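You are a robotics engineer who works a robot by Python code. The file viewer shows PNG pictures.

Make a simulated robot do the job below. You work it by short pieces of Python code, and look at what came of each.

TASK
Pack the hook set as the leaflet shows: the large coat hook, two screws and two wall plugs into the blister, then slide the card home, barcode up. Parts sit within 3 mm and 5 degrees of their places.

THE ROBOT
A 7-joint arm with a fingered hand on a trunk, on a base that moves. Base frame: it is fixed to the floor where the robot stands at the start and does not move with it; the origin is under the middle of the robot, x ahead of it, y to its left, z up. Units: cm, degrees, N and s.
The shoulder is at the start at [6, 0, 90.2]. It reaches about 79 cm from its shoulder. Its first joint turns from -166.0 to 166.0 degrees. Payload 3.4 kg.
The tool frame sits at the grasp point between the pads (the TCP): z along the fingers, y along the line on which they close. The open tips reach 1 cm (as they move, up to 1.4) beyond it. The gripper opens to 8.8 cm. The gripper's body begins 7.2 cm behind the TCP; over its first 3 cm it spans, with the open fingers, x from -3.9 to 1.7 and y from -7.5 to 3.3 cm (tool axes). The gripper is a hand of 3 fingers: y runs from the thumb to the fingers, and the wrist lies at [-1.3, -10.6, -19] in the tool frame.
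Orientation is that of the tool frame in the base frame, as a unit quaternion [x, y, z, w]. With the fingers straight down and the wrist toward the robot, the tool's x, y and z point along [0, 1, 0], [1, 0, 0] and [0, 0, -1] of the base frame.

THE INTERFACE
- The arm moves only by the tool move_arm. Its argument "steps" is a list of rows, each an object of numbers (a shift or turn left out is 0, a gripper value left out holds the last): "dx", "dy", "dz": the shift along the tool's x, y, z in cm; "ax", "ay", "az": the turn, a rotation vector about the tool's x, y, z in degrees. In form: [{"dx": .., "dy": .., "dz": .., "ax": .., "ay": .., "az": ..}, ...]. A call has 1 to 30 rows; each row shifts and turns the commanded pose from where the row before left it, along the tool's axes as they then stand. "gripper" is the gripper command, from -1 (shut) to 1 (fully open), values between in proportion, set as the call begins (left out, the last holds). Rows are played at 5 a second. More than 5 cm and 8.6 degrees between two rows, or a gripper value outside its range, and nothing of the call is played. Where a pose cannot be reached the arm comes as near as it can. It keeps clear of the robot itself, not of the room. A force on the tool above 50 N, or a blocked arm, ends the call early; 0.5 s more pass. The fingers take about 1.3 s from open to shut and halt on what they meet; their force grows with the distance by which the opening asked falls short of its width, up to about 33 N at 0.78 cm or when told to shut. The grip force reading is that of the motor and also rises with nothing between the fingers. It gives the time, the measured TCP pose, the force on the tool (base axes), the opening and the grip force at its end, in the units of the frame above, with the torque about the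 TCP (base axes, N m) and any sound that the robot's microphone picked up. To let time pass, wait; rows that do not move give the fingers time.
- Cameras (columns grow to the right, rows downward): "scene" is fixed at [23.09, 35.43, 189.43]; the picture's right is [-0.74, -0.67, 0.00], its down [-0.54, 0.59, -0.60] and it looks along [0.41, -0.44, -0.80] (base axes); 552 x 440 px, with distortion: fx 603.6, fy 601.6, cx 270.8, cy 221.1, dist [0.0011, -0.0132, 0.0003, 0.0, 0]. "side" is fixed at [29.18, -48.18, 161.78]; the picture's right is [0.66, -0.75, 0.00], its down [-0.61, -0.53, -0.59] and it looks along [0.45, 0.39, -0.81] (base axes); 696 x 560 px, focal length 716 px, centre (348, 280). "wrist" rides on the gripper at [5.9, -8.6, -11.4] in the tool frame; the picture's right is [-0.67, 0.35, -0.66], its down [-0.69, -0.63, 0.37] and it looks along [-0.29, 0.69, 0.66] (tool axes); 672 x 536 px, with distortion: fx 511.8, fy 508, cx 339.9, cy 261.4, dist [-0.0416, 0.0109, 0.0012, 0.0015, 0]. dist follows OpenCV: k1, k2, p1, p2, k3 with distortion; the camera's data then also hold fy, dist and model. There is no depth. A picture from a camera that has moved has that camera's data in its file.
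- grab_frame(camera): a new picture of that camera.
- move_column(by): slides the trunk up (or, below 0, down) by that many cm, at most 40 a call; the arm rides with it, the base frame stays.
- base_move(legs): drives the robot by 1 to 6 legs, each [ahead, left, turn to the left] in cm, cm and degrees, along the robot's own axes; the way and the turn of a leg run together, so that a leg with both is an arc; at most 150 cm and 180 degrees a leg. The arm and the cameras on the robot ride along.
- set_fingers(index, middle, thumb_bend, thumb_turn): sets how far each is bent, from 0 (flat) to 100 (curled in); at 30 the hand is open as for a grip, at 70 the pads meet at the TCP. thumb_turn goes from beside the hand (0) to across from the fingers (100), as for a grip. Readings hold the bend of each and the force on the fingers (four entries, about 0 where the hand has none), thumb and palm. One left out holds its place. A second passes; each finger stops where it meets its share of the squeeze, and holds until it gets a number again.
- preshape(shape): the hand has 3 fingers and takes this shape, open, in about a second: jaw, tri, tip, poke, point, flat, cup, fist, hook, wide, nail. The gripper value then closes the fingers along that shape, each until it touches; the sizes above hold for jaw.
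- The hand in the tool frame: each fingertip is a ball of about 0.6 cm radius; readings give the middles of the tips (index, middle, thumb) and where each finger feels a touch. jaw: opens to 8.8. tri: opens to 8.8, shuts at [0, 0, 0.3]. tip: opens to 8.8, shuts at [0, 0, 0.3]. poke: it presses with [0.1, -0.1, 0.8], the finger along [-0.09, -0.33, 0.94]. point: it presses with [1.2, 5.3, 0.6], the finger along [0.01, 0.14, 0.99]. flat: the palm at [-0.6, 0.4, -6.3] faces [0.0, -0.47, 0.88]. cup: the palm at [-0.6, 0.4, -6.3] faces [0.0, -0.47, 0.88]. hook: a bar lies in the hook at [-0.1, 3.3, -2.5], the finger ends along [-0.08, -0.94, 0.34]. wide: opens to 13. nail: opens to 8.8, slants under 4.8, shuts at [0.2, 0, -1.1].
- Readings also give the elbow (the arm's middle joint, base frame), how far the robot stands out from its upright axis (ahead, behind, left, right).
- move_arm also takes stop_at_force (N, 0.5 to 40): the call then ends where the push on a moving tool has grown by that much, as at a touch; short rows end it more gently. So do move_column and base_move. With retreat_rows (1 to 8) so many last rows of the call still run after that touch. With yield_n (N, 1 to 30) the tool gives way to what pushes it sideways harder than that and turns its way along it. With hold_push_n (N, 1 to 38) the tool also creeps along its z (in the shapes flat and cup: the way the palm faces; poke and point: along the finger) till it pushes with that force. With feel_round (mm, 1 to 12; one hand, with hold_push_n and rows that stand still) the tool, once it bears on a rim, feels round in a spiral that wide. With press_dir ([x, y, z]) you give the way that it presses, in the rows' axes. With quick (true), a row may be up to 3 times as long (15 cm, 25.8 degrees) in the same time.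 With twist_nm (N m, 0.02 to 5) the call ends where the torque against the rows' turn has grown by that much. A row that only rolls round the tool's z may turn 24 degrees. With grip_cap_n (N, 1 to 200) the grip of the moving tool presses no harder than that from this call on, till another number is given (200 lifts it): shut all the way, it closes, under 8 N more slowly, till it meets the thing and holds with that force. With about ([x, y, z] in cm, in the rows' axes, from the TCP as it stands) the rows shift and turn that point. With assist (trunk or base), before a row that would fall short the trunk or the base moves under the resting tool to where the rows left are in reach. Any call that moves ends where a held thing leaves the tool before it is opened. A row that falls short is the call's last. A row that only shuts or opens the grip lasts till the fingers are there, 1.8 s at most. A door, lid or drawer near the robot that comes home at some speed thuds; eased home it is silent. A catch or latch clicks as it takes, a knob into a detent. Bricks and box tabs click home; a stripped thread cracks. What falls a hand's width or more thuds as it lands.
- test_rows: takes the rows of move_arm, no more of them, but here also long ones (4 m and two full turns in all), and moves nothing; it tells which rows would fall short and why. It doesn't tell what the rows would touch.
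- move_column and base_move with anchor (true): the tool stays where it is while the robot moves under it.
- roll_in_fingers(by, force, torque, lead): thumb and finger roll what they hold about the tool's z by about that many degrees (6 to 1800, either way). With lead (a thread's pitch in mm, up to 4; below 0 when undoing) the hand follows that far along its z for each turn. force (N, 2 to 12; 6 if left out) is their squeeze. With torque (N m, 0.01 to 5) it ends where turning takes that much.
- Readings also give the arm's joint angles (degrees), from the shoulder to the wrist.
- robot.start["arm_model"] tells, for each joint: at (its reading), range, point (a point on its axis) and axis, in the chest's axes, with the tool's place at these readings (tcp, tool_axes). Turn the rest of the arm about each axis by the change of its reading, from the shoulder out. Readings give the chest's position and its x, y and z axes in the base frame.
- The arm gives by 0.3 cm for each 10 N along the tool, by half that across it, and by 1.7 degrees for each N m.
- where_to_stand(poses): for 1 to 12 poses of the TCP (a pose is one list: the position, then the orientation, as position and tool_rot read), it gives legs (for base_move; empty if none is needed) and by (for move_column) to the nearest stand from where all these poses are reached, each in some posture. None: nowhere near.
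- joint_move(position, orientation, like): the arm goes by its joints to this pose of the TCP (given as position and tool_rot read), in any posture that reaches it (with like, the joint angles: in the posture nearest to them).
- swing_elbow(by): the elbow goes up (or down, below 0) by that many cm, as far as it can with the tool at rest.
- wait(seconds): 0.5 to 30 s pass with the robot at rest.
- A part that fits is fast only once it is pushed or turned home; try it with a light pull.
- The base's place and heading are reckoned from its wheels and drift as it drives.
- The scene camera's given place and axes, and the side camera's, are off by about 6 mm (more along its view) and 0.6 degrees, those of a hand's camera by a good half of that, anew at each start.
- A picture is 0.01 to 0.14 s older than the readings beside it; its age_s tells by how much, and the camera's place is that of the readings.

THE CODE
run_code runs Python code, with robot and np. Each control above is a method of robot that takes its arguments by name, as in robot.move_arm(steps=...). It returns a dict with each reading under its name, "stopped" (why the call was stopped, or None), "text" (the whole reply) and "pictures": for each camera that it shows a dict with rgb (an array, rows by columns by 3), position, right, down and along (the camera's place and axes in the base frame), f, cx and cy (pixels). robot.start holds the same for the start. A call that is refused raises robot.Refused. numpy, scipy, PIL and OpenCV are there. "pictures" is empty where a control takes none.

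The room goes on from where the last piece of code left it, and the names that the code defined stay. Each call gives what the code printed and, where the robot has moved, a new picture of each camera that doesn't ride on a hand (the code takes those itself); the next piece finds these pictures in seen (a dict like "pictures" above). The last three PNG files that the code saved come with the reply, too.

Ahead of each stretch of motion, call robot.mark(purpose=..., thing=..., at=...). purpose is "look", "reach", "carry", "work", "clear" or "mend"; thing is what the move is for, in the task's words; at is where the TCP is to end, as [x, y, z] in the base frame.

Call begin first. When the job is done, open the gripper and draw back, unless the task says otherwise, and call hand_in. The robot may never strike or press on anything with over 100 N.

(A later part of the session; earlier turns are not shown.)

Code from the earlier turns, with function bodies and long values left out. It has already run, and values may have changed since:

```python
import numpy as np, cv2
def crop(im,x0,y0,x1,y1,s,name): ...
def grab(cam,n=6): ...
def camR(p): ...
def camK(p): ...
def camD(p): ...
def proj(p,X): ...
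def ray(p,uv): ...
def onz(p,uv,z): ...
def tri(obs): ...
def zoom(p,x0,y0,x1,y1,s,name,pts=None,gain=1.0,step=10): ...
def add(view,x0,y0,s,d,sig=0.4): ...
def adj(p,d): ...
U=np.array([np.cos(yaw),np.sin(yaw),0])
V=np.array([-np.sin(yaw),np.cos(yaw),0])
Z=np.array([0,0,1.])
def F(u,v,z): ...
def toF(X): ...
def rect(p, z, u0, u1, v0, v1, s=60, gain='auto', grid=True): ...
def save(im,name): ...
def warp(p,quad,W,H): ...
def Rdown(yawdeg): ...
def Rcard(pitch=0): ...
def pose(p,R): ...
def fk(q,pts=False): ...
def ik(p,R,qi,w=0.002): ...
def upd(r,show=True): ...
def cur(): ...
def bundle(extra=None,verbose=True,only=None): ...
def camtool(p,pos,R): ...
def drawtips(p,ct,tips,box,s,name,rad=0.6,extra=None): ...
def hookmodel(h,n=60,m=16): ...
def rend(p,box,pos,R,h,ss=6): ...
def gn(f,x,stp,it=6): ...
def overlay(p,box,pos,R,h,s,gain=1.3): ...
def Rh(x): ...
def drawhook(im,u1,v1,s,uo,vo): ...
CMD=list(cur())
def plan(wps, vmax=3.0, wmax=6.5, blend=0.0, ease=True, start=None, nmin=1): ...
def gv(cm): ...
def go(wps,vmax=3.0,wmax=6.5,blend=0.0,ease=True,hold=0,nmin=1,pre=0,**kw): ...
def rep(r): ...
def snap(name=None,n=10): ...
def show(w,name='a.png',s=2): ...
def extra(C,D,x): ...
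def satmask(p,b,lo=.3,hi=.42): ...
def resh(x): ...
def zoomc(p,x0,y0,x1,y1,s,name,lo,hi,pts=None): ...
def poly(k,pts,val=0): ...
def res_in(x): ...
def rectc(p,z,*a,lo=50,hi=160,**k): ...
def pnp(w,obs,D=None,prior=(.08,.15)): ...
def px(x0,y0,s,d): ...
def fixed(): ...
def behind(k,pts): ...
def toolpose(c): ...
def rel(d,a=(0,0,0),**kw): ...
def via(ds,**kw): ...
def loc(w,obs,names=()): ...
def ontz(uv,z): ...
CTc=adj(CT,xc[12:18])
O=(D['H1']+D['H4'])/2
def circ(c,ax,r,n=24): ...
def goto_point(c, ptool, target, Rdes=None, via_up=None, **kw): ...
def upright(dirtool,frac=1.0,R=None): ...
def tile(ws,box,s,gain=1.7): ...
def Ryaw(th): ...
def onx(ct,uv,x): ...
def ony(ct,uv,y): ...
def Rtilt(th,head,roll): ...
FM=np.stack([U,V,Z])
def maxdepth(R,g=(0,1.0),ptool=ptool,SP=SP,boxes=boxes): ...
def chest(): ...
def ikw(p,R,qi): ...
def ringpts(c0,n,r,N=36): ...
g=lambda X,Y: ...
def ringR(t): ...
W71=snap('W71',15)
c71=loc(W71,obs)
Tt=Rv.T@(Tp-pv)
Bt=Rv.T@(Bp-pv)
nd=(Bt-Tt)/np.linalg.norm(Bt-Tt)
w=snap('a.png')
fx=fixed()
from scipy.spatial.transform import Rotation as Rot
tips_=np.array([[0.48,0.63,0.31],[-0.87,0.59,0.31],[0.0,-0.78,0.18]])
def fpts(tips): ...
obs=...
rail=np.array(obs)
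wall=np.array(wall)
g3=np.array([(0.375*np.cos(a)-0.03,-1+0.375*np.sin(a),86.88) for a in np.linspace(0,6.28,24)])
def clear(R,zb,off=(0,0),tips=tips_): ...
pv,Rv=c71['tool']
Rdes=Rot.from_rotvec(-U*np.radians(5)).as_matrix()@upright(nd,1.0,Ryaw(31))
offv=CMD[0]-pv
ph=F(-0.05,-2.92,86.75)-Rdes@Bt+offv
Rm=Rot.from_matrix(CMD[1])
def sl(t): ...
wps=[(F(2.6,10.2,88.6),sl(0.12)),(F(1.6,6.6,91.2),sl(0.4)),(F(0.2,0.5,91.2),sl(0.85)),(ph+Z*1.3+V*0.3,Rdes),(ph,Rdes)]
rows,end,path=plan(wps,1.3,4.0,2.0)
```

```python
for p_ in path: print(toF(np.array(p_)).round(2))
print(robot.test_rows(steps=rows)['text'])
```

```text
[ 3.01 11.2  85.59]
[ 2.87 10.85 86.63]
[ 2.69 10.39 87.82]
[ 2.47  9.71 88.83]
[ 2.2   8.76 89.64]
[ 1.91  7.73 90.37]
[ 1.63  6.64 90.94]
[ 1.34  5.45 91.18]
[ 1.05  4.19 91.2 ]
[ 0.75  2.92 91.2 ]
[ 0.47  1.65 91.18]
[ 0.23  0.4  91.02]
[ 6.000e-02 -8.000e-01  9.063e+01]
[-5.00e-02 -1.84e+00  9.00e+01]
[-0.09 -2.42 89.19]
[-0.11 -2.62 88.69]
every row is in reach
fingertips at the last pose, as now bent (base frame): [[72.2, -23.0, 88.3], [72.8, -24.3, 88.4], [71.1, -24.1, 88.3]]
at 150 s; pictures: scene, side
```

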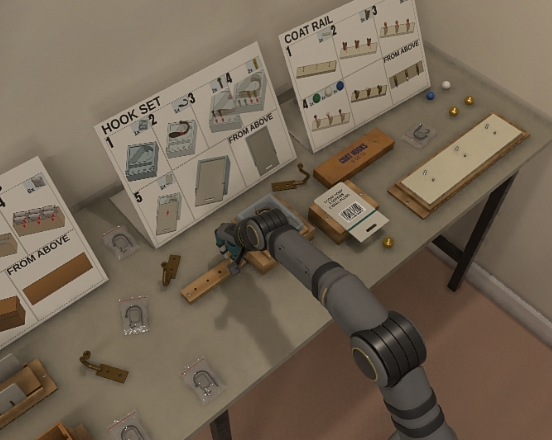

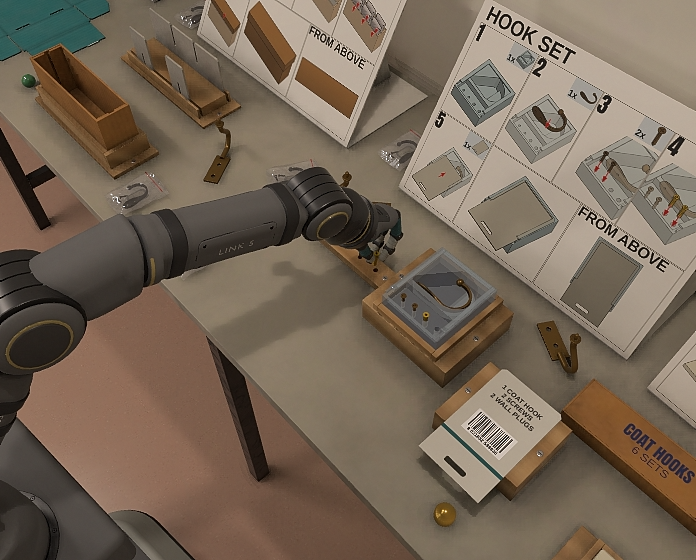

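```python
robot.mark(purpose="carry",thing="second wall plug",at=[float(x) for x in (F(-0.05,-3.0,85.4)-Rdes@Bt)])
r=go(wps,1.3,4.0,2.0,hold=2)
w72=snap('a.png'); show(w72,'a.png',2)
print(r['stopped'], r['finger forces'], r['fingertips'])
```

```text
stopped None t 154.3 pos [ 71.91 -23.62  88.59] F [-3.000e-02 -2.530e+00  8.859e+01] err [ 0.09  0.09 -0.1 ] [ 0.13 -0.07 -0.23]
{'wrist_force': [0.5, -0.7, 0.5], 'mean force': [-0.01, -0.18, 0.08], 'torque': [-0.02, -0.03, 0.03], 'finger_gap': 0.02, 'grasp_force': 0.2, 'shape': 'fingers', 'bend': [70.0, 70.0, 69.0, 100.0], 'finger forces': [0.1, 0.0, 0.0, 0.1, 0.3, 0.1], 'fingertips': [[0.63, 0.56, 0.32], [-0.87, 0.59, 0.31], [0.0, -0.81, 0.3]], 'joint angles': [41.5, 40.7, 14.2, 58.1, 25.9, 57.1, -69.5], 'elbow': [34.2, -12.37, 107.74], "joints allow a turn about the tool's z of": [130.0, -20.0], 'chest position': [12.83, 0.13, 90.15]}
None [0.1, 0.0, 0.0, 0.1, 0.3, 0.1] [[0.63, 0.56, 0.32], [-0.87, 0.59, 0.31], [0.0, -0.81, 0.3]]
at 154 s; pictures: scene, side, a.png
```

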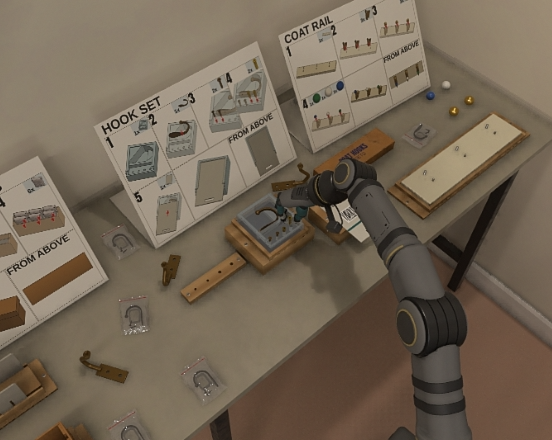

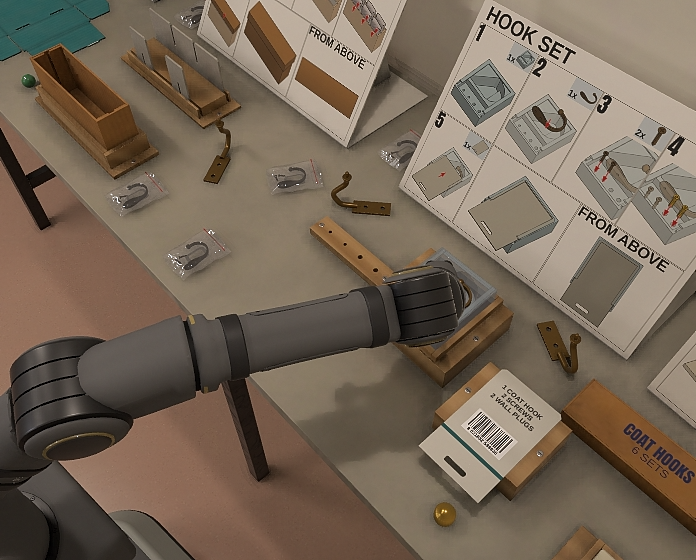

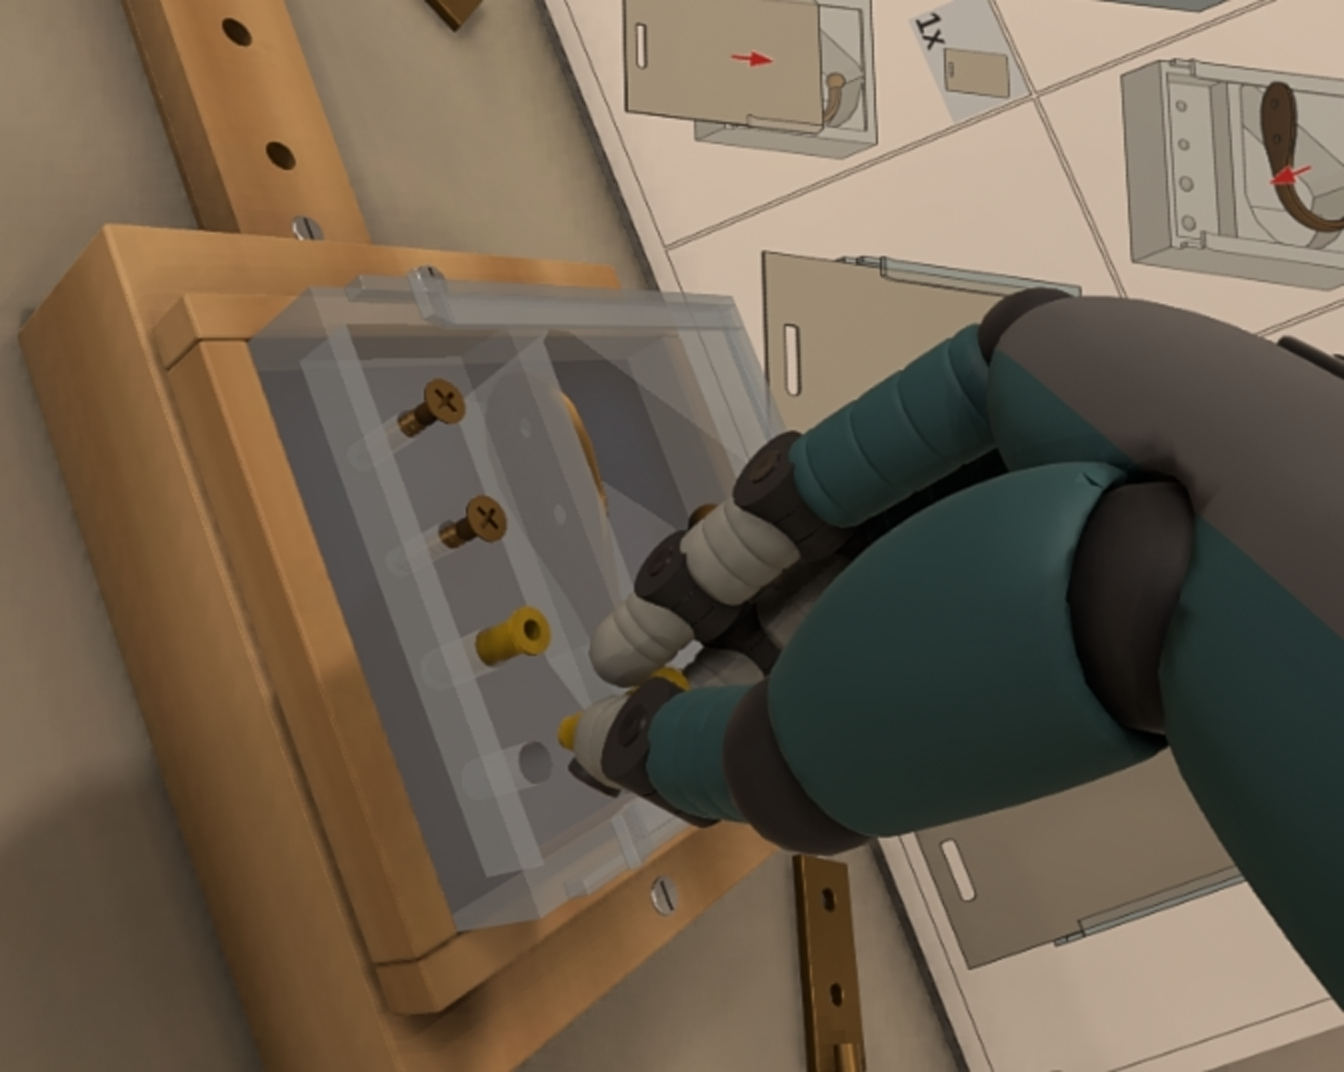

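```python
zoom(w72,225,295,365,425,9,'a.png',gain=1.5,step=10)
zoom(w72,30,0,330,170,4,'b.png',gain=1.2,step=20)
zoom(W71,225,295,365,425,9,'c.png',gain=1.5,step=10)
```

```text
at 154 s; pictures: a.png, b.png, c.png
```

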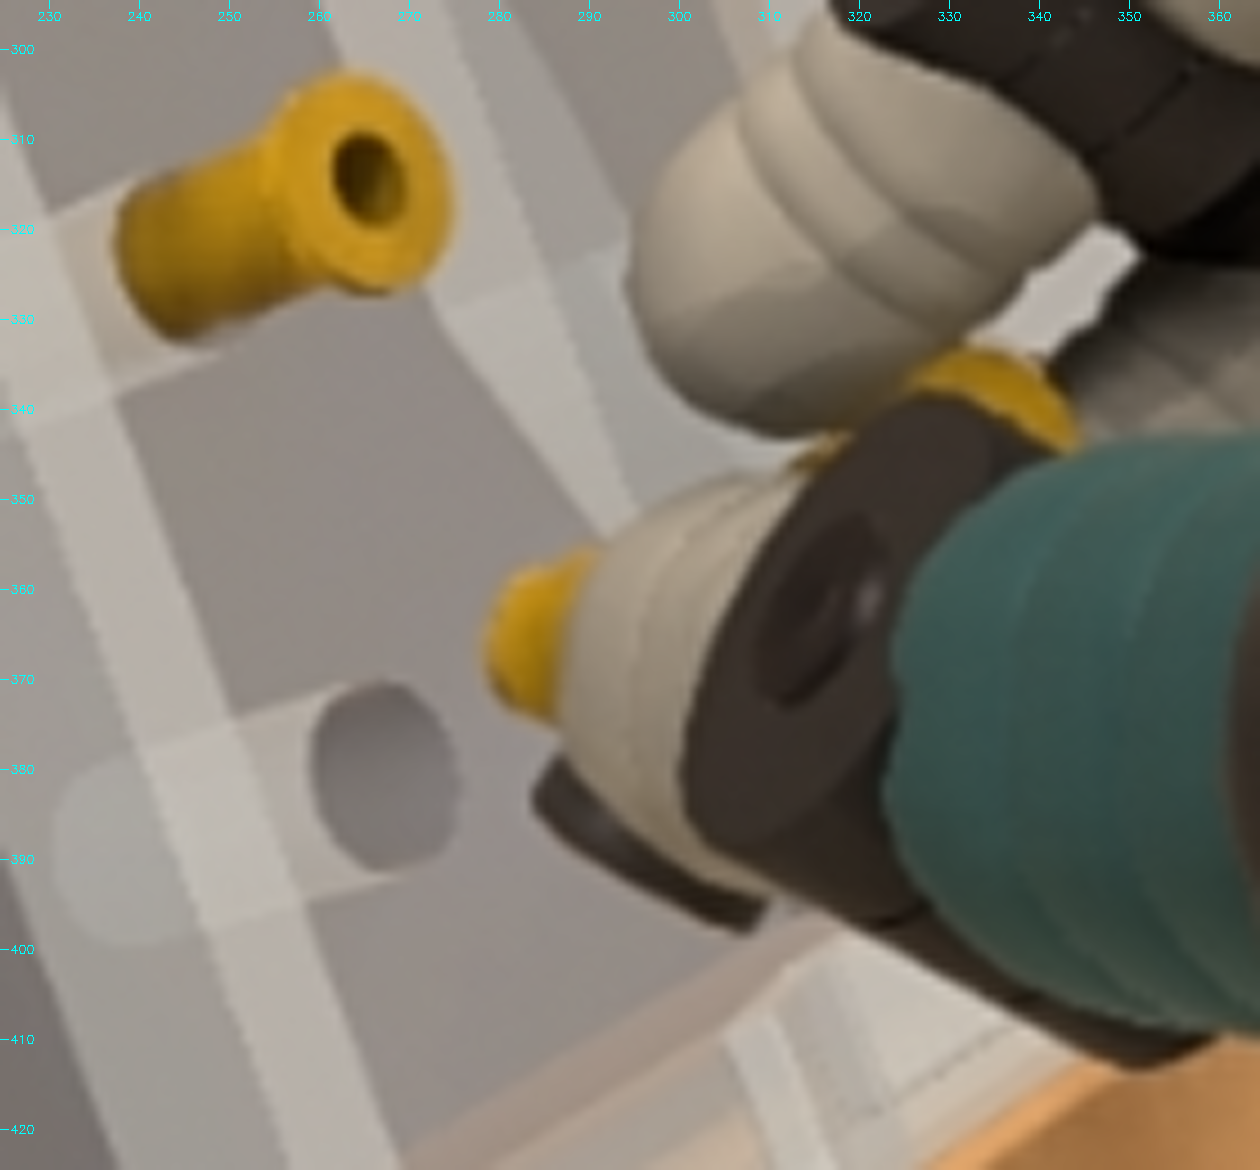

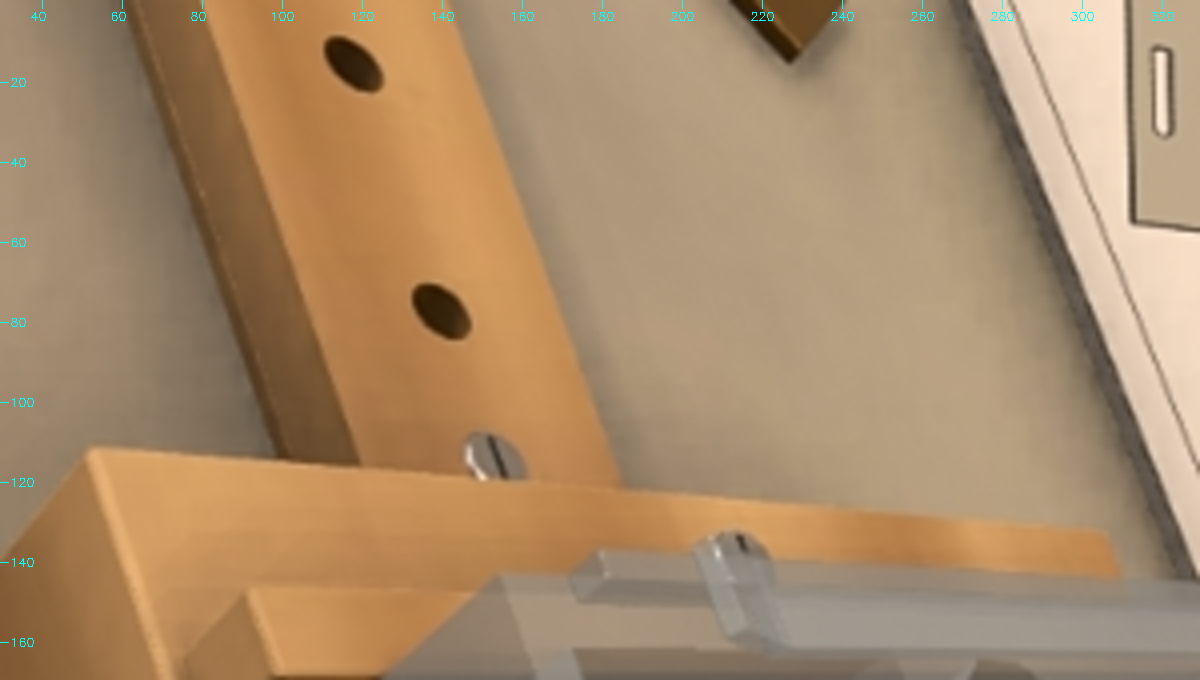

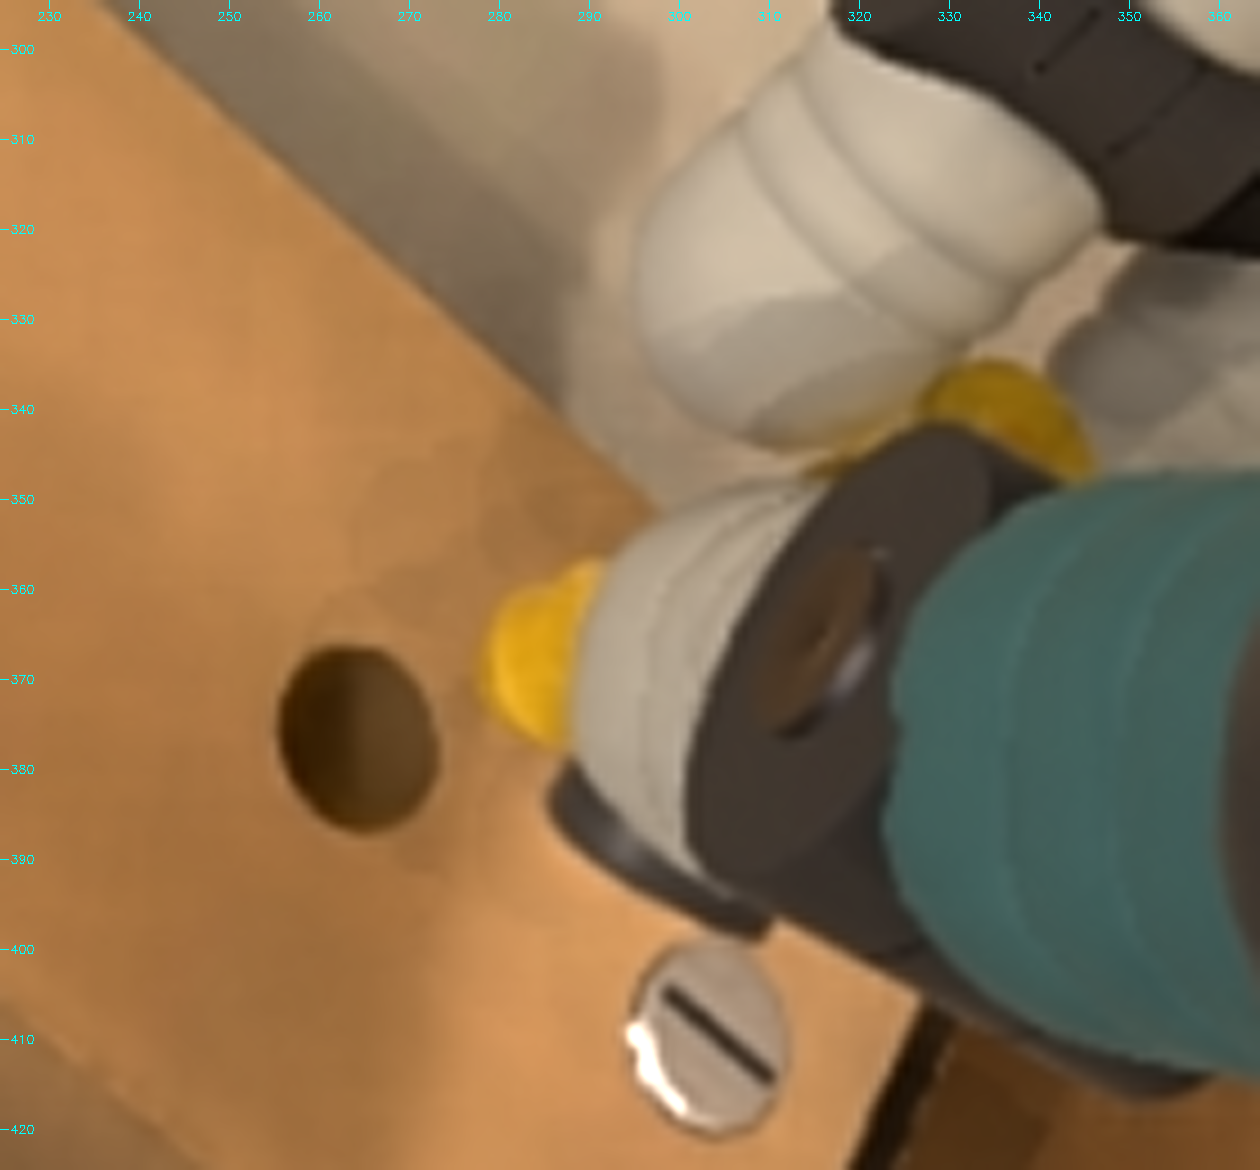

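```python
o=px(30,0,4,{'h1':(354,64),'h2':(442,311),'hB':(495,459),'bnl':(91,449),'bfl':(1105,531),'bL':(733,561)})
o.update(px(225,295,9,{'G4':(384,776)}))
print(o)
c72=loc(w72,o)
pv,Rv=c72['tool']
print('vis',toF(pv),'cmd',toF(CMD[0]),Rot.from_matrix(CMD[1].T@Rv).as_rotvec(degrees=True))
print(proj(CTc,Bt),proj(CTc,Tt))
uvB=np.array([285.5,366.0]); uvT=np.array([334.6,345.3])
for z in (1.84,1.94,2.04):
    b=ontz(uvB,z); print(z,b,toF(pv+Rv@b))
print(toF(pv+Rv@Bt), toF(onz(c72,o['G4'],85.89)))
t=ontz(uvT,-0.30);print(t,toF(pv+Rv@t))
```

```text
{'h1': (118.0, 15.5), 'h2': (140.0, 77.25), 'hB': (153.25, 114.25), 'bnl': (52.25, 111.75), 'bfl': (305.75, 132.25), 'bL': (212.75, 139.75), 'G4': (267.1666666666667, 380.72222222222223)}
pnp [ 0.09 -0.11  0.07 -0.05 -0.07 -0.02] [-0.1 -0.7  0.4 -0.3  0.2  1.6 -1.   0.1 -0.5  0.4  3.3  0.2  0.1 -0.7]
vision tool [-7.000e-02 -2.630e+00  8.864e+01] [ -5.48  -4.86 -30.94] read [-3.000e-02 -2.530e+00  8.859e+01]
vis [-7.49263035e-02 -2.63005649e+00  8.86396561e+01] cmd [-0.10549834 -2.62489153 88.68827304] [-0.23973569  0.1584182   0.31256549]
[[285.52675198 368.64063028]] [[336.04719878 346.0398237 ]]
1.84 [ 0.03383783 -0.09269484  1.84      ] [ 3.68441965e-02 -2.75084465e+00  8.68043755e+01]
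1.94 [-0.01014364 -0.02732613  1.94      ] [ 0.12631869 -2.76017829 86.71429422]
2.04 [-0.05412511  0.03804258  2.04      ] [ 0.21579318 -2.76951194 86.62421294]
[ 0.08946037 -2.83594439 86.7108158 ] [-6.09709552e-02 -3.01347698e+00  8.58900000e+01]
[-0.08125327  0.13440088 -0.3       ] [ 4.71876908e-02 -2.61343439e+00  8.89550567e+01]
at 154 s; pictures: none, as the robot has not moved
```

```python
Bt=ontz(uvB,1.94); Tt=ontz(uvT,-0.30); nd=(Bt-Tt)/np.linalg.norm(Bt-Tt)
tips2=np.array([[0.52,0.61,0.31],[-0.87,0.59,0.31],[0.02,-0.76,0.22]])
for extra in (0,2,3,4):
  for dy in (0,2):
    R2=Rot.from_rotvec(-U*np.radians(extra)).as_matrix()@Rot.from_rotvec(Z*np.radians(dy)).as_matrix()@Rv
    print(extra,dy,(FM@(R2@nd)).round(3))
    for zb in (86.05,85.45):
        c=clear(R2,zb,tips=tips2); print('  ',zb,c.round(2).T.tolist())
```

```text
0 0 [ 0.035 -0.065 -0.997]
   86.05 [[1.25, 0.1, 0.14], [1.05, 0.44, 0.39], [0.48, 1.67, 1.6]]
   85.45 [[1.27, 0.07, 0.18], [0.74, 0.23, 0.13], [0.16, 1.49, 1.45]]
0 2 [ 0.037 -0.064 -0.997]
   86.05 [[1.26, 0.13, 0.11], [1.08, 0.46, 0.4], [0.48, 1.65, 1.62]]
   85.45 [[1.28, 0.09, 0.14], [0.77, 0.22, 0.14], [0.16, 1.46, 1.48]]
2 0 [ 0.035 -0.1   -0.994]
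   86.05 [[1.31, 0.16, 0.2], [1.03, 0.49, 0.4], [0.42, 1.62, 1.55]]
   85.45 [[1.33, 0.13, 0.24], [0.71, 0.23, 0.14], [0.1, 1.43, 1.4]]
2 2 [ 0.037 -0.099 -0.994]
   86.05 [[1.31, 0.19, 0.17], [1.06, 0.51, 0.4], [0.42, 1.6, 1.57]]
   85.45 [[1.34, 0.15, 0.21], [0.75, 0.22, 0.15], [0.09, 1.4, 1.42]]
3 0 [ 0.035 -0.117 -0.992]
   86.05 [[1.34, 0.19, 0.23], [1.02, 0.52, 0.4], [0.39, 1.6, 1.53]]
   85.45 [[1.36, 0.16, 0.28], [0.69, 0.23, 0.14], [0.06, 1.4, 1.37]]
3 2 [ 0.037 -0.116 -0.993]
   86.05 [[1.34, 0.22, 0.2], [1.05, 0.54, 0.41], [0.39, 1.58, 1.55]]
   85.45 [[1.37, 0.18, 0.24], [0.73, 0.22, 0.15], [0.05, 1.37, 1.4]]
4 0 [ 0.035 -0.135 -0.99 ]
   86.05 [[1.36, 0.22, 0.26], [1.01, 0.55, 0.4], [0.36, 1.57, 1.5]]
   85.45 [[1.39, 0.19, 0.31], [0.68, 0.23, 0.14], [0.03, 1.37, 1.35]]
4 2 [ 0.037 -0.133 -0.99 ]
   86.05 [[1.36, 0.25, 0.23], [1.04, 0.54, 0.41], [0.36, 1.55, 1.53]]
   85.45 [[1.4, 0.21, 0.27], [0.72, 0.22, 0.15], [0.02, 1.34, 1.37]]
at 154 s; pictures: none, as the robot has not moved
```

```python
dR=Rot.from_rotvec(-U*np.radians(2)).as_matrix()@Rot.from_rotvec(Z*np.radians(1)).as_matrix()
R2=dR@Rv
tgt=F(-0.05,-2.99,86.10)
dp=(tgt-R2@Bt)-pv
print(FM@dp)
r=go([(CMD[0]+dp,dR@CMD[1])],0.2,1.0,nmin=4,hold=2,stop_at_force=2.5)
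w73=snap('a.png'); show(w73,'a.png',2)
zoom(w73,225,295,365,425,9,'b.png',gain=1.5,step=10)
```

```text
[-0.17855897 -0.16623669 -0.61988502]
stopped None t 156.1 pos [ 71.65 -23.83  88.06] F [-0.26 -2.77 88.06] err [ 0.02  0.02 -0.01] [ 0.33  0.02 -0.16]
{'wrist_force': [0.2, -0.1, 0.7], 'mean force': [0.73, 0.45, 0.28], 'torque': [-0.02, 0.02, 0.05], 'finger_gap': 0.02, 'grasp_force': 0.4, 'shape': 'fingers', 'bend': [69.0, 70.0, 70.0, 100.0], 'finger forces': [0.2, 0.2, 0.0, 0.1, 0.3, 0.1], 'fingertips': [[0.63, 0.56, 0.32], [-0.87, 0.59, 0.31], [-0.04, -0.71, 0.27]], 'joint angles': [41.3, 40.2, 14.1, 59.6, 25.0, 55.8, -71.1], 'elbow': [34.0, -11.91, 107.94], "joints allow a turn about the tool's z of": [130.0, -20.0], 'chest position': [12.83, 0.13, 90.15]}
at 156 s; pictures: scene, side, a.png, b.png
```

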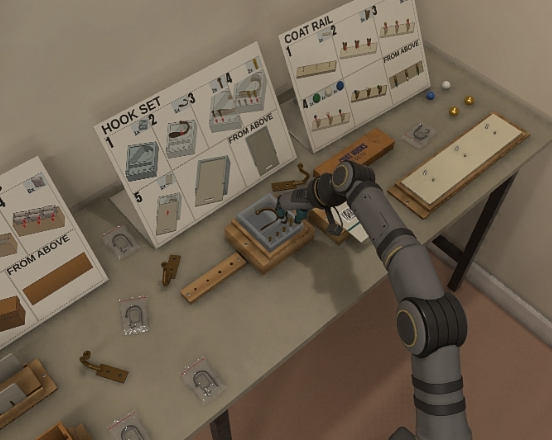

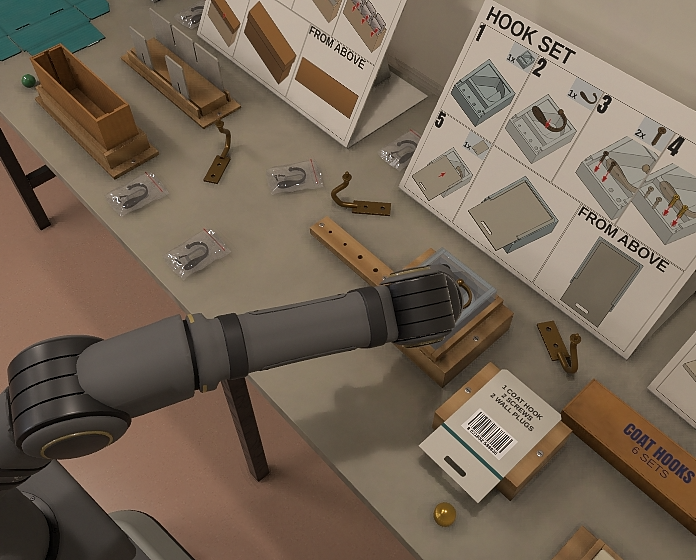

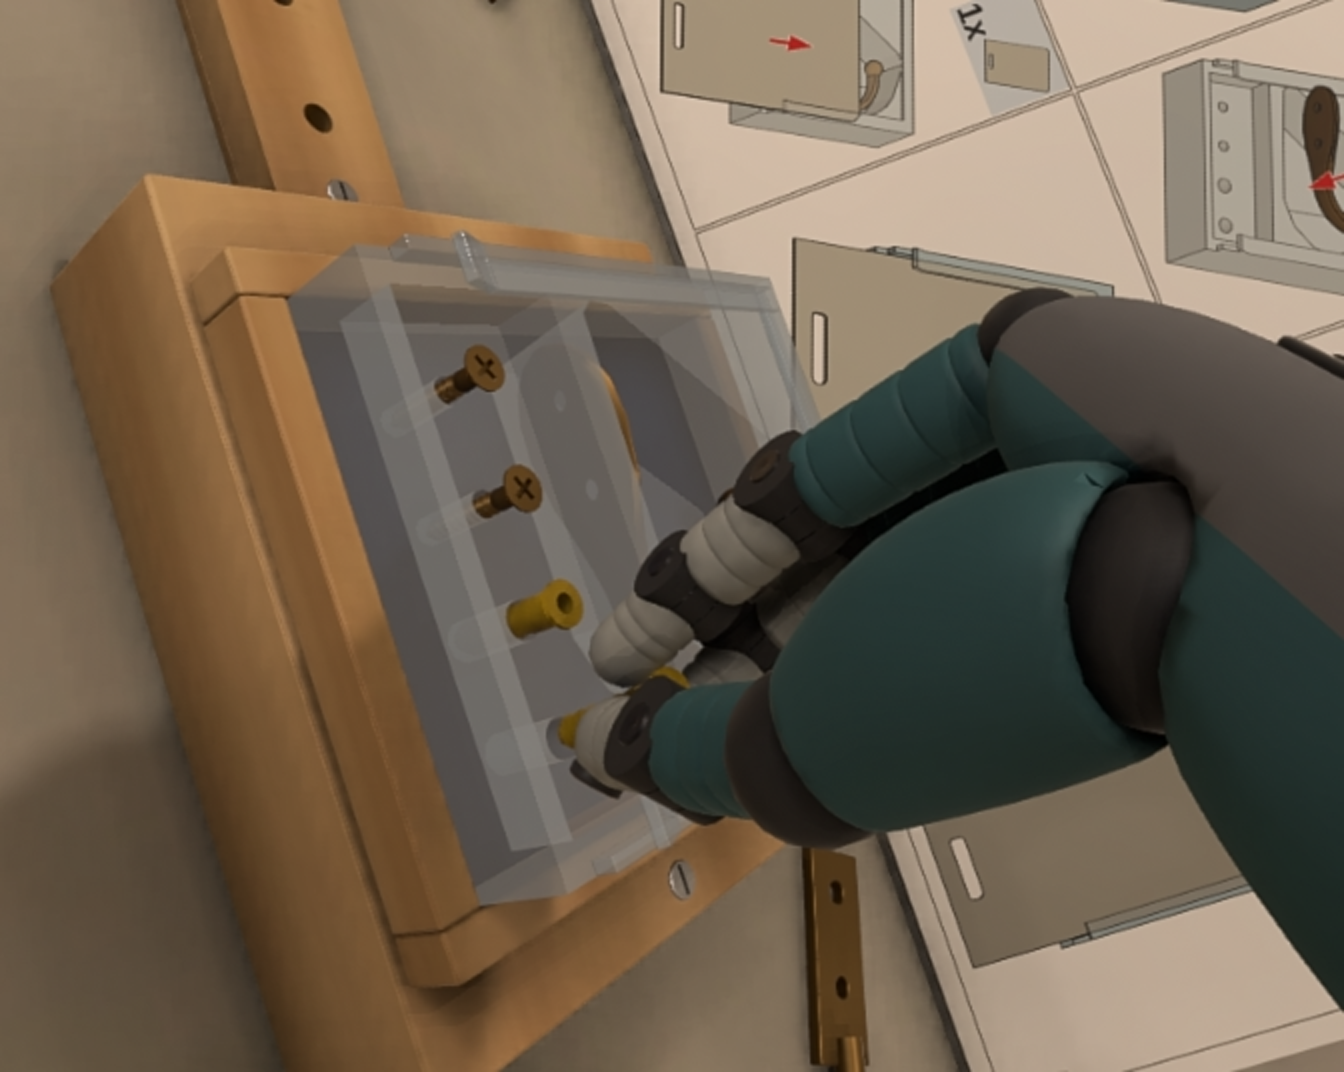

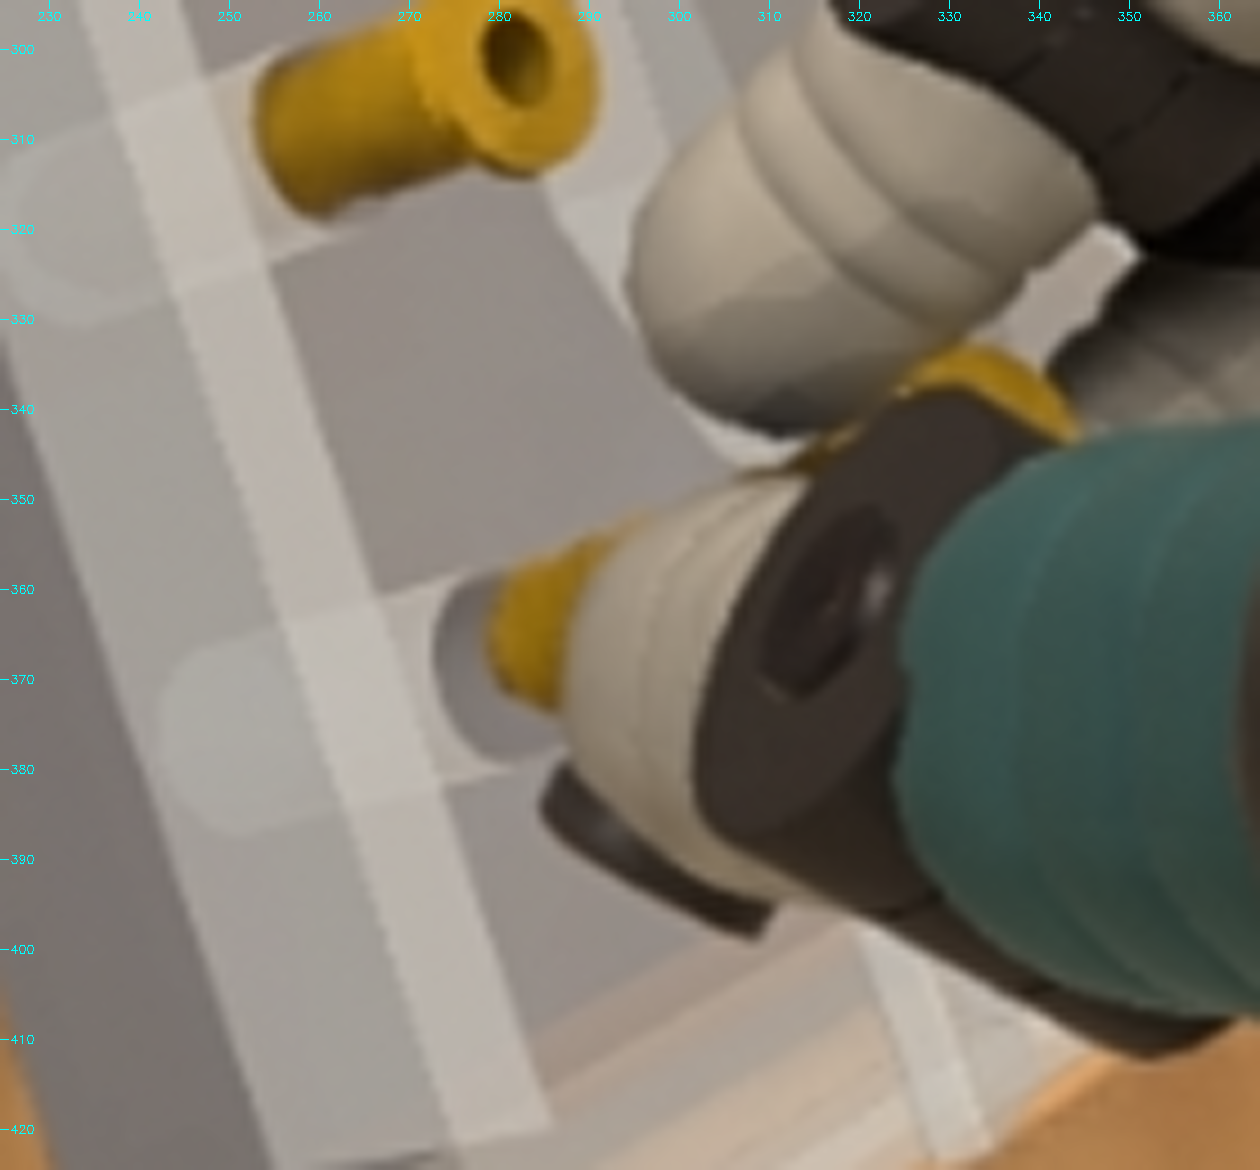

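```python
zoom(w73,50,0,350,170,4,'a.png',gain=1.2,step=20)
```

```text
at 156 s; pictures: a.png
```

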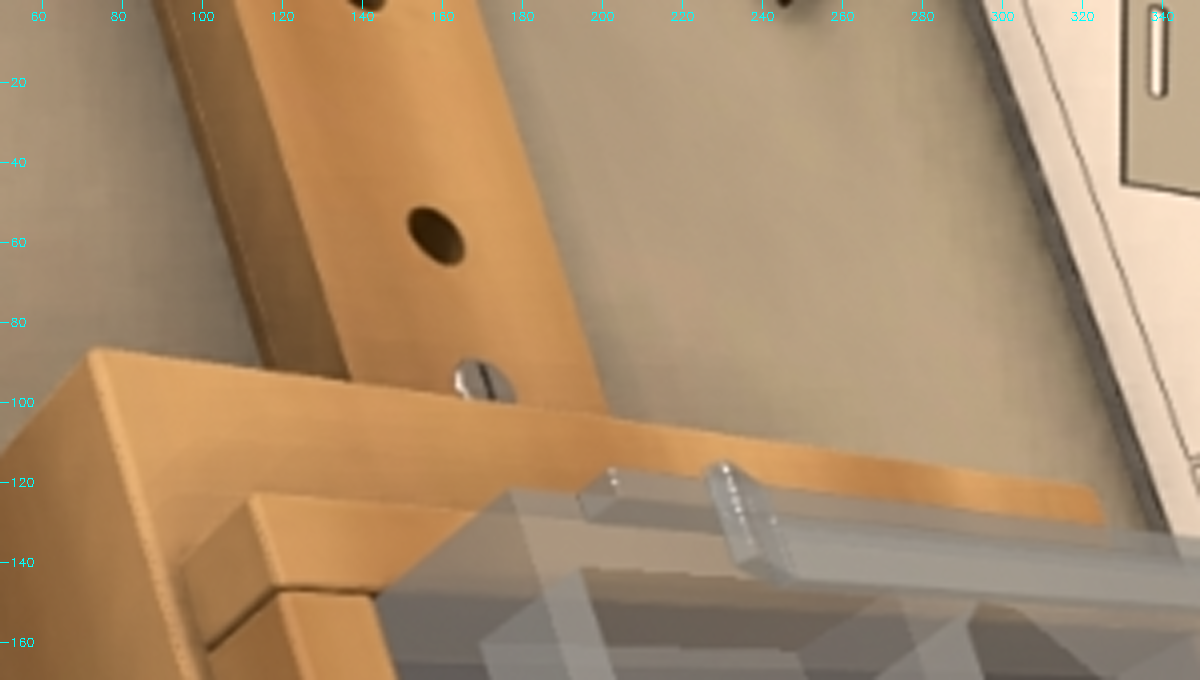

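```python
o=px(50,0,4,{'h2':(437,236),'hB':(485,388),'bnl':(92,349),'bfl':(1090,485)})
o.update(px(225,295,9,{'G4':(508,668)}))
c73=loc(w73,o)
pv,Rv=c73['tool']
uvB=np.array([285.8,364.8])
for z in (1.84,1.94,2.04):
    b=ontz(uvB,z); print(z,b,toF(pv+Rv@b))
print(toF(onz(c73,o['G4'],85.89)))
```

```text
pnp [-0.13 -0.14  0.09  0.02 -0.19 -0.07] [ 0.3 -1.2  0.2  0.7 -0.8  0.2  0.2  0.4 -0.1 -0.8]
vision tool [-0.24 -2.77 88.02] [ -4.83  -6.9  -31.89] read [-0.26 -2.77 88.06]
1.84 [ 0.04434804 -0.05203632  1.84      ] [-0.09915061 -2.93155938 86.19370422]
1.94 [4.47952190e-04 1.36472027e-02 1.94000000e+00] [-9.47603848e-03 -2.94275393e+00  8.61038449e+01]
2.04 [-0.04345213  0.07933073  2.04      ] [ 8.01985355e-02 -2.95394847e+00  8.60139856e+01]
[-5.68630829e-02 -3.01839048e+00  8.58900000e+01]
at 156 s; pictures: none, as the robot has not moved
```

```python
p0_,R0_=CMD[0].copy(),CMD[1].copy()
r=go([(p0_+FM.T@np.array([-0.03,-0.055,-0.12]),R0_),(p0_+FM.T@np.array([-0.02,-0.08,-0.64]),R0_)],0.16,1.0,nmin=4,hold=2,stop_at_force=2.5)
w74=snap('a.png'); 
zoom(w74,225,295,365,425,9,'b.png',gain=1.5,step=10)
zoom(w74,50,0,350,170,4,'a.png',gain=1.2,step=20)
```

```text
stopped None t 158.1 pos [ 71.5  -23.96  87.41] F [-0.4  -2.91 87.41] err [-0.1  -0.03 -0.02] [ 0.33  0.02 -0.16]
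{'wrist_force': [0.5, 0.3, 0.6], 'mean force': [0.74, 0.16, -0.03], 'torque': [0.0, 0.02, -0.02], 'finger_gap': 0.03, 'grasp_force': 0.4, 'shape': 'fingers', 'bend': [70.0, 70.0, 70.0, 100.0], 'finger forces': [0.1, 0.1, 0.0, 0.1, 0.6, 0.1], 'fingertips': [[0.63, 0.56, 0.32], [-0.87, 0.59, 0.31], [-0.08, -0.74, 0.3]], 'touch': [None, None, [0.24, -1.21, 0.39]], 'joint angles': [41.7, 40.2, 14.3, 60.8, 25.3, 54.9, -71.9], 'elbow': [33.68, -12.08, 108.04], "joints allow a turn about the tool's z of": [140.0, -20.0], 'chest position': [12.84, 0.13, 90.15]}
at 158 s; pictures: scene, side, b.png, a.png
```

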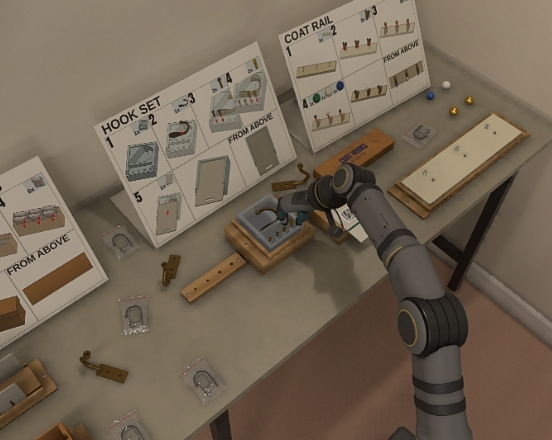

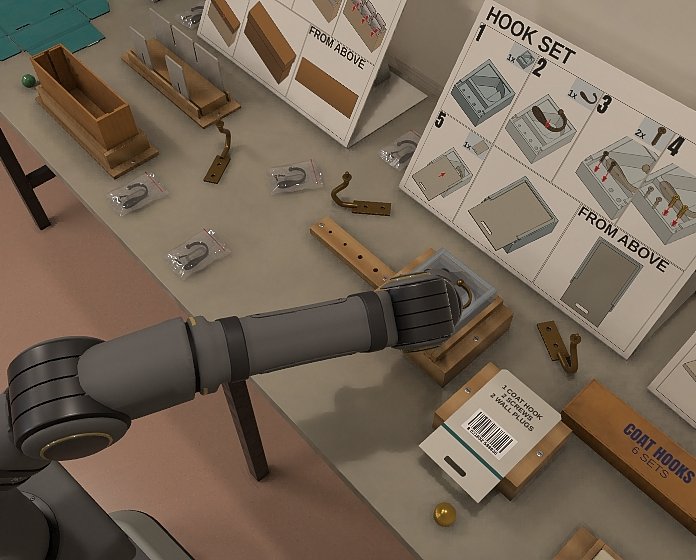

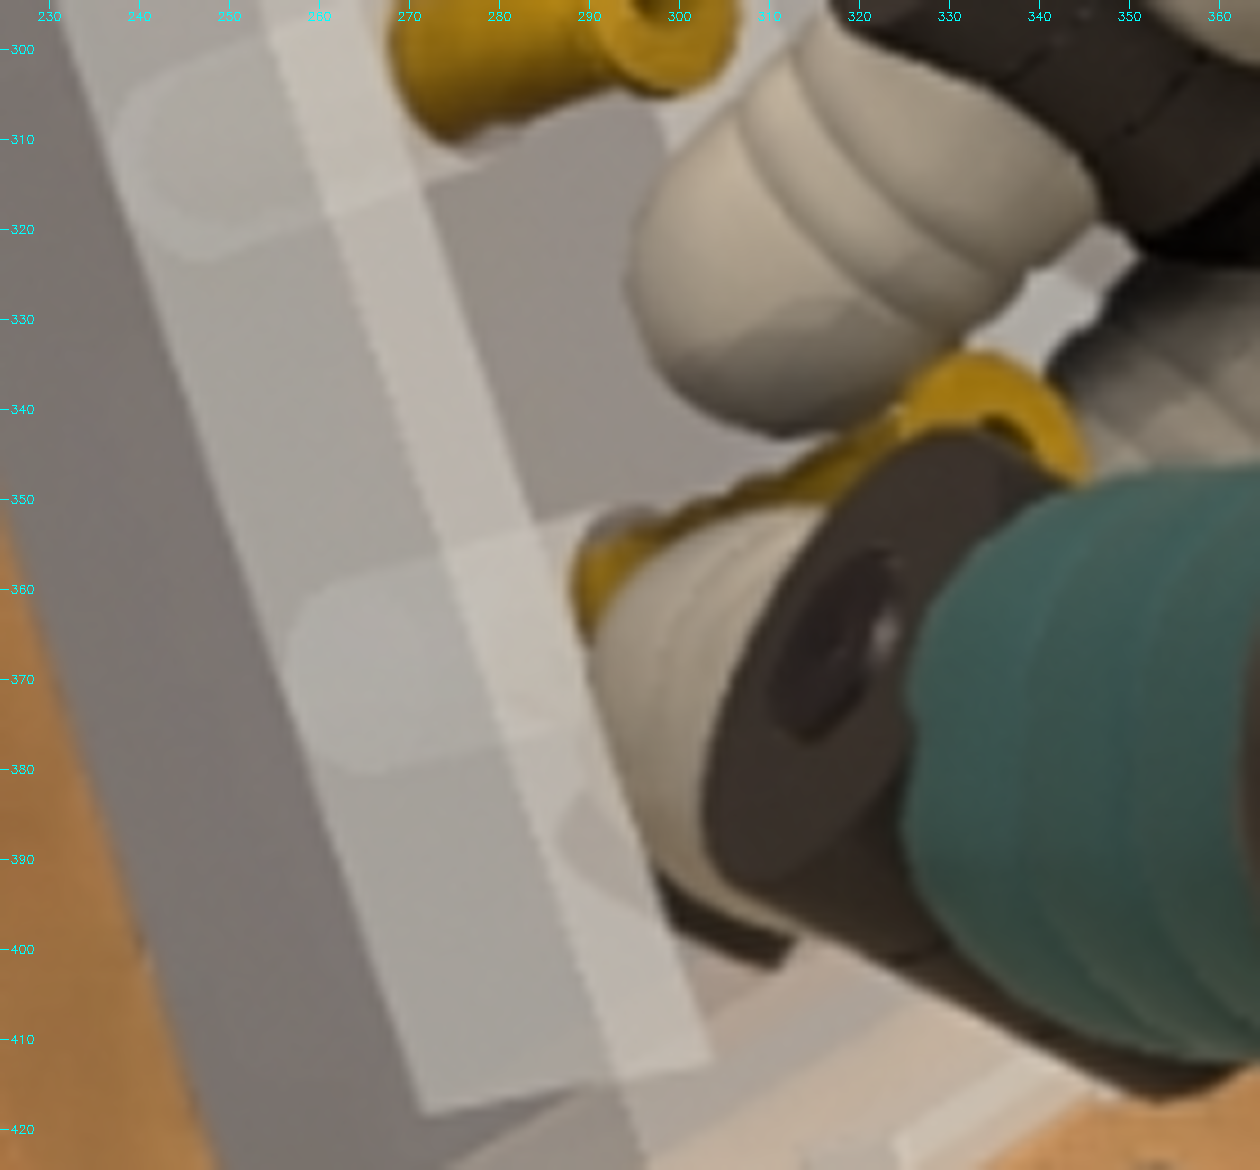

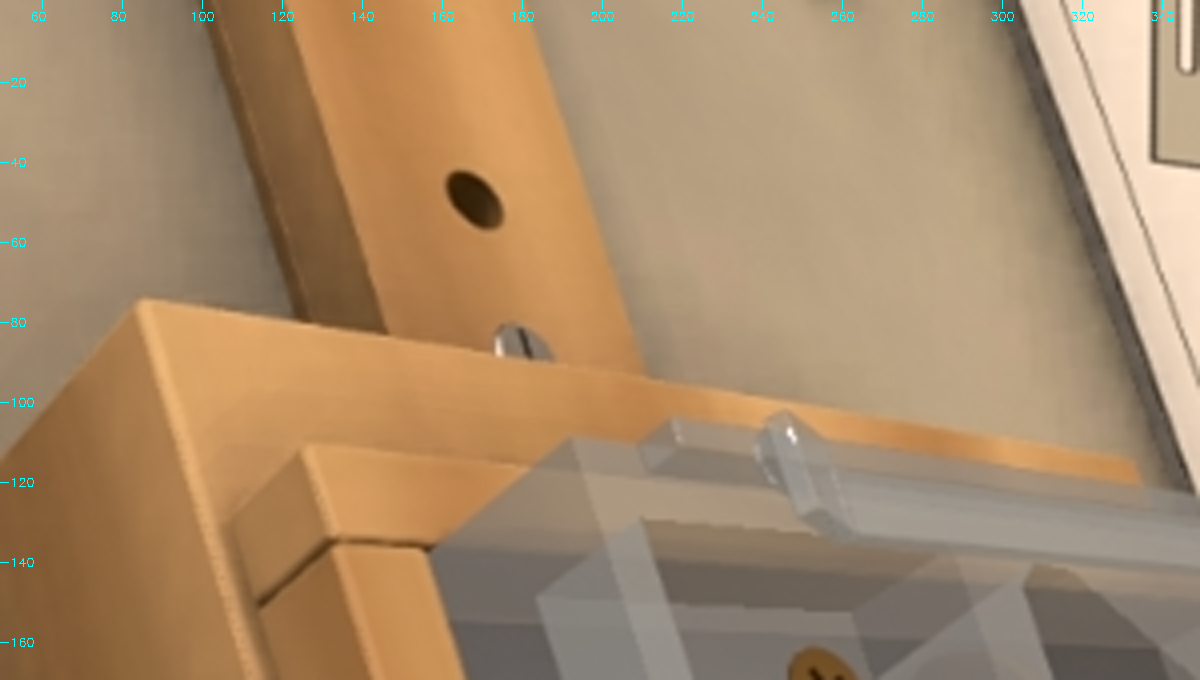

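```python
o=px(50,0,4,{'h2':(475,200),'bnl':(140,299),'bfl':(1132,460)})
o.update(px(225,295,9,{'G4':(645,603)}))
c74=loc(w74,o)
pv,Rv=c74['tool']
T=np.array([[0.55,0.6,0.31],[-0.87,0.59,0.31],[-0.08,-0.76,0.25]])
def rep3(T,p,R):
    P=fpts(T)
    for i in range(3):
        Q=np.array([toF(p+R@q) for q in P[i]])
        print(i,Q[0].round(2),'dist axis',np.hypot(Q[0][0]+0.055,Q[0][1]+3.015).round(2),[round(np.min(np.linalg.norm(Q[:,None]-o_[None],axis=2))-0.6,2) for o_ in (rail,wall,g3)])
rep3(T,pv,Rv)
print(toF(pv+Rv@Bt),toF(pv+Rv@Tt))
T2=T+np.array([[0,0.2,0],[0,0.42,0],[0,0,0]]); rep3(T2,pv,Rv)
```

```text
pnp [ 0.03 -0.01  0.11 -0.03 -0.14  0.03] [ 0.8 -0.6 -0.4  0.5 -0.1  0.3  0.1 -0.3]
vision tool [-0.33 -2.84 87.38] [ -4.87  -6.84 -32.02] read [-0.4  -2.91 87.41]
0 [-8.000e-02 -2.090e+00  8.703e+01] dist axis 0.93 [np.float64(1.32), np.float64(0.82), np.float64(0.1)]
1 [ 0.65 -3.29 87.22] dist axis 0.76 [np.float64(0.1), np.float64(0.28), np.float64(1.43)]
2 [-0.91 -3.34 87.11] dist axis 0.91 [np.float64(0.14), np.float64(0.12), np.float64(1.54)]
[-0.13316947 -3.0417893  85.46019698] [-0.2118299  -2.81436097 87.69422946]
0 [ 0.09 -1.98 87.04] dist axis 1.04 [np.float64(1.42), np.float64(0.68), np.float64(0.03)]
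1 [ 1.01 -3.07 87.24] dist axis 1.07 [np.float64(0.32), np.float64(0.01), np.float64(1.37)]
2 [-0.91 -3.34 87.11] dist axis 0.91 [np.float64(0.14), np.float64(0.12), np.float64(1.54)]
at 158 s; pictures: none, as the robot has not moved
```

```python
robot.mark(purpose="clear",thing="second wall plug",at=[float(x) for x in F(-0.2,-2.6,91)])
r=upd(robot.set_fingers(index=68.3,middle=66.3,thumb_bend=69.7))
w75=snap('a.png'); 
zoom(w75,225,275,365,425,8,'a.png',gain=1.5,step=10)
```

```text
{'stopped': None, 'clock': 159.8, 'position': [71.52, -23.96, 87.4], 'tool_rot': [0.526, 0.847, -0.015, 0.069], 'wrist_force': [1.0, -0.1, 0.0], 'mean force': [0.49, -0.17, -0.22], 'torque': [0.0, -0.02, 0.02], 'finger_gap': 0.1, 'grasp_force': 0.9, 'shape': 'fingers', 'bend': [68.0, 67.0, 68.0, 100.0], 'finger forces': [0.0, 0.0, 0.1, 0.0, 1.2, 0.0], 'fingertips': [[0.52, 0.8, 0.29], [-0.86, 0.93, 0.29], [0.04, -0.66, 0.19]], 'touch': [None, None, [0.3, -1.38, 0.42]], 'joint angles': [41.7, 40.2, 14.3, 60.8, 25.3, 54.9, -71.9], 'elbow': [33.68, -12.08, 108.04], 'robot x, y, heading': [12.88, 0.16, -0.2], 'chest position': [12.85, 0.13, 90.15]}
at 160 s; pictures: scene, side, a.png
```

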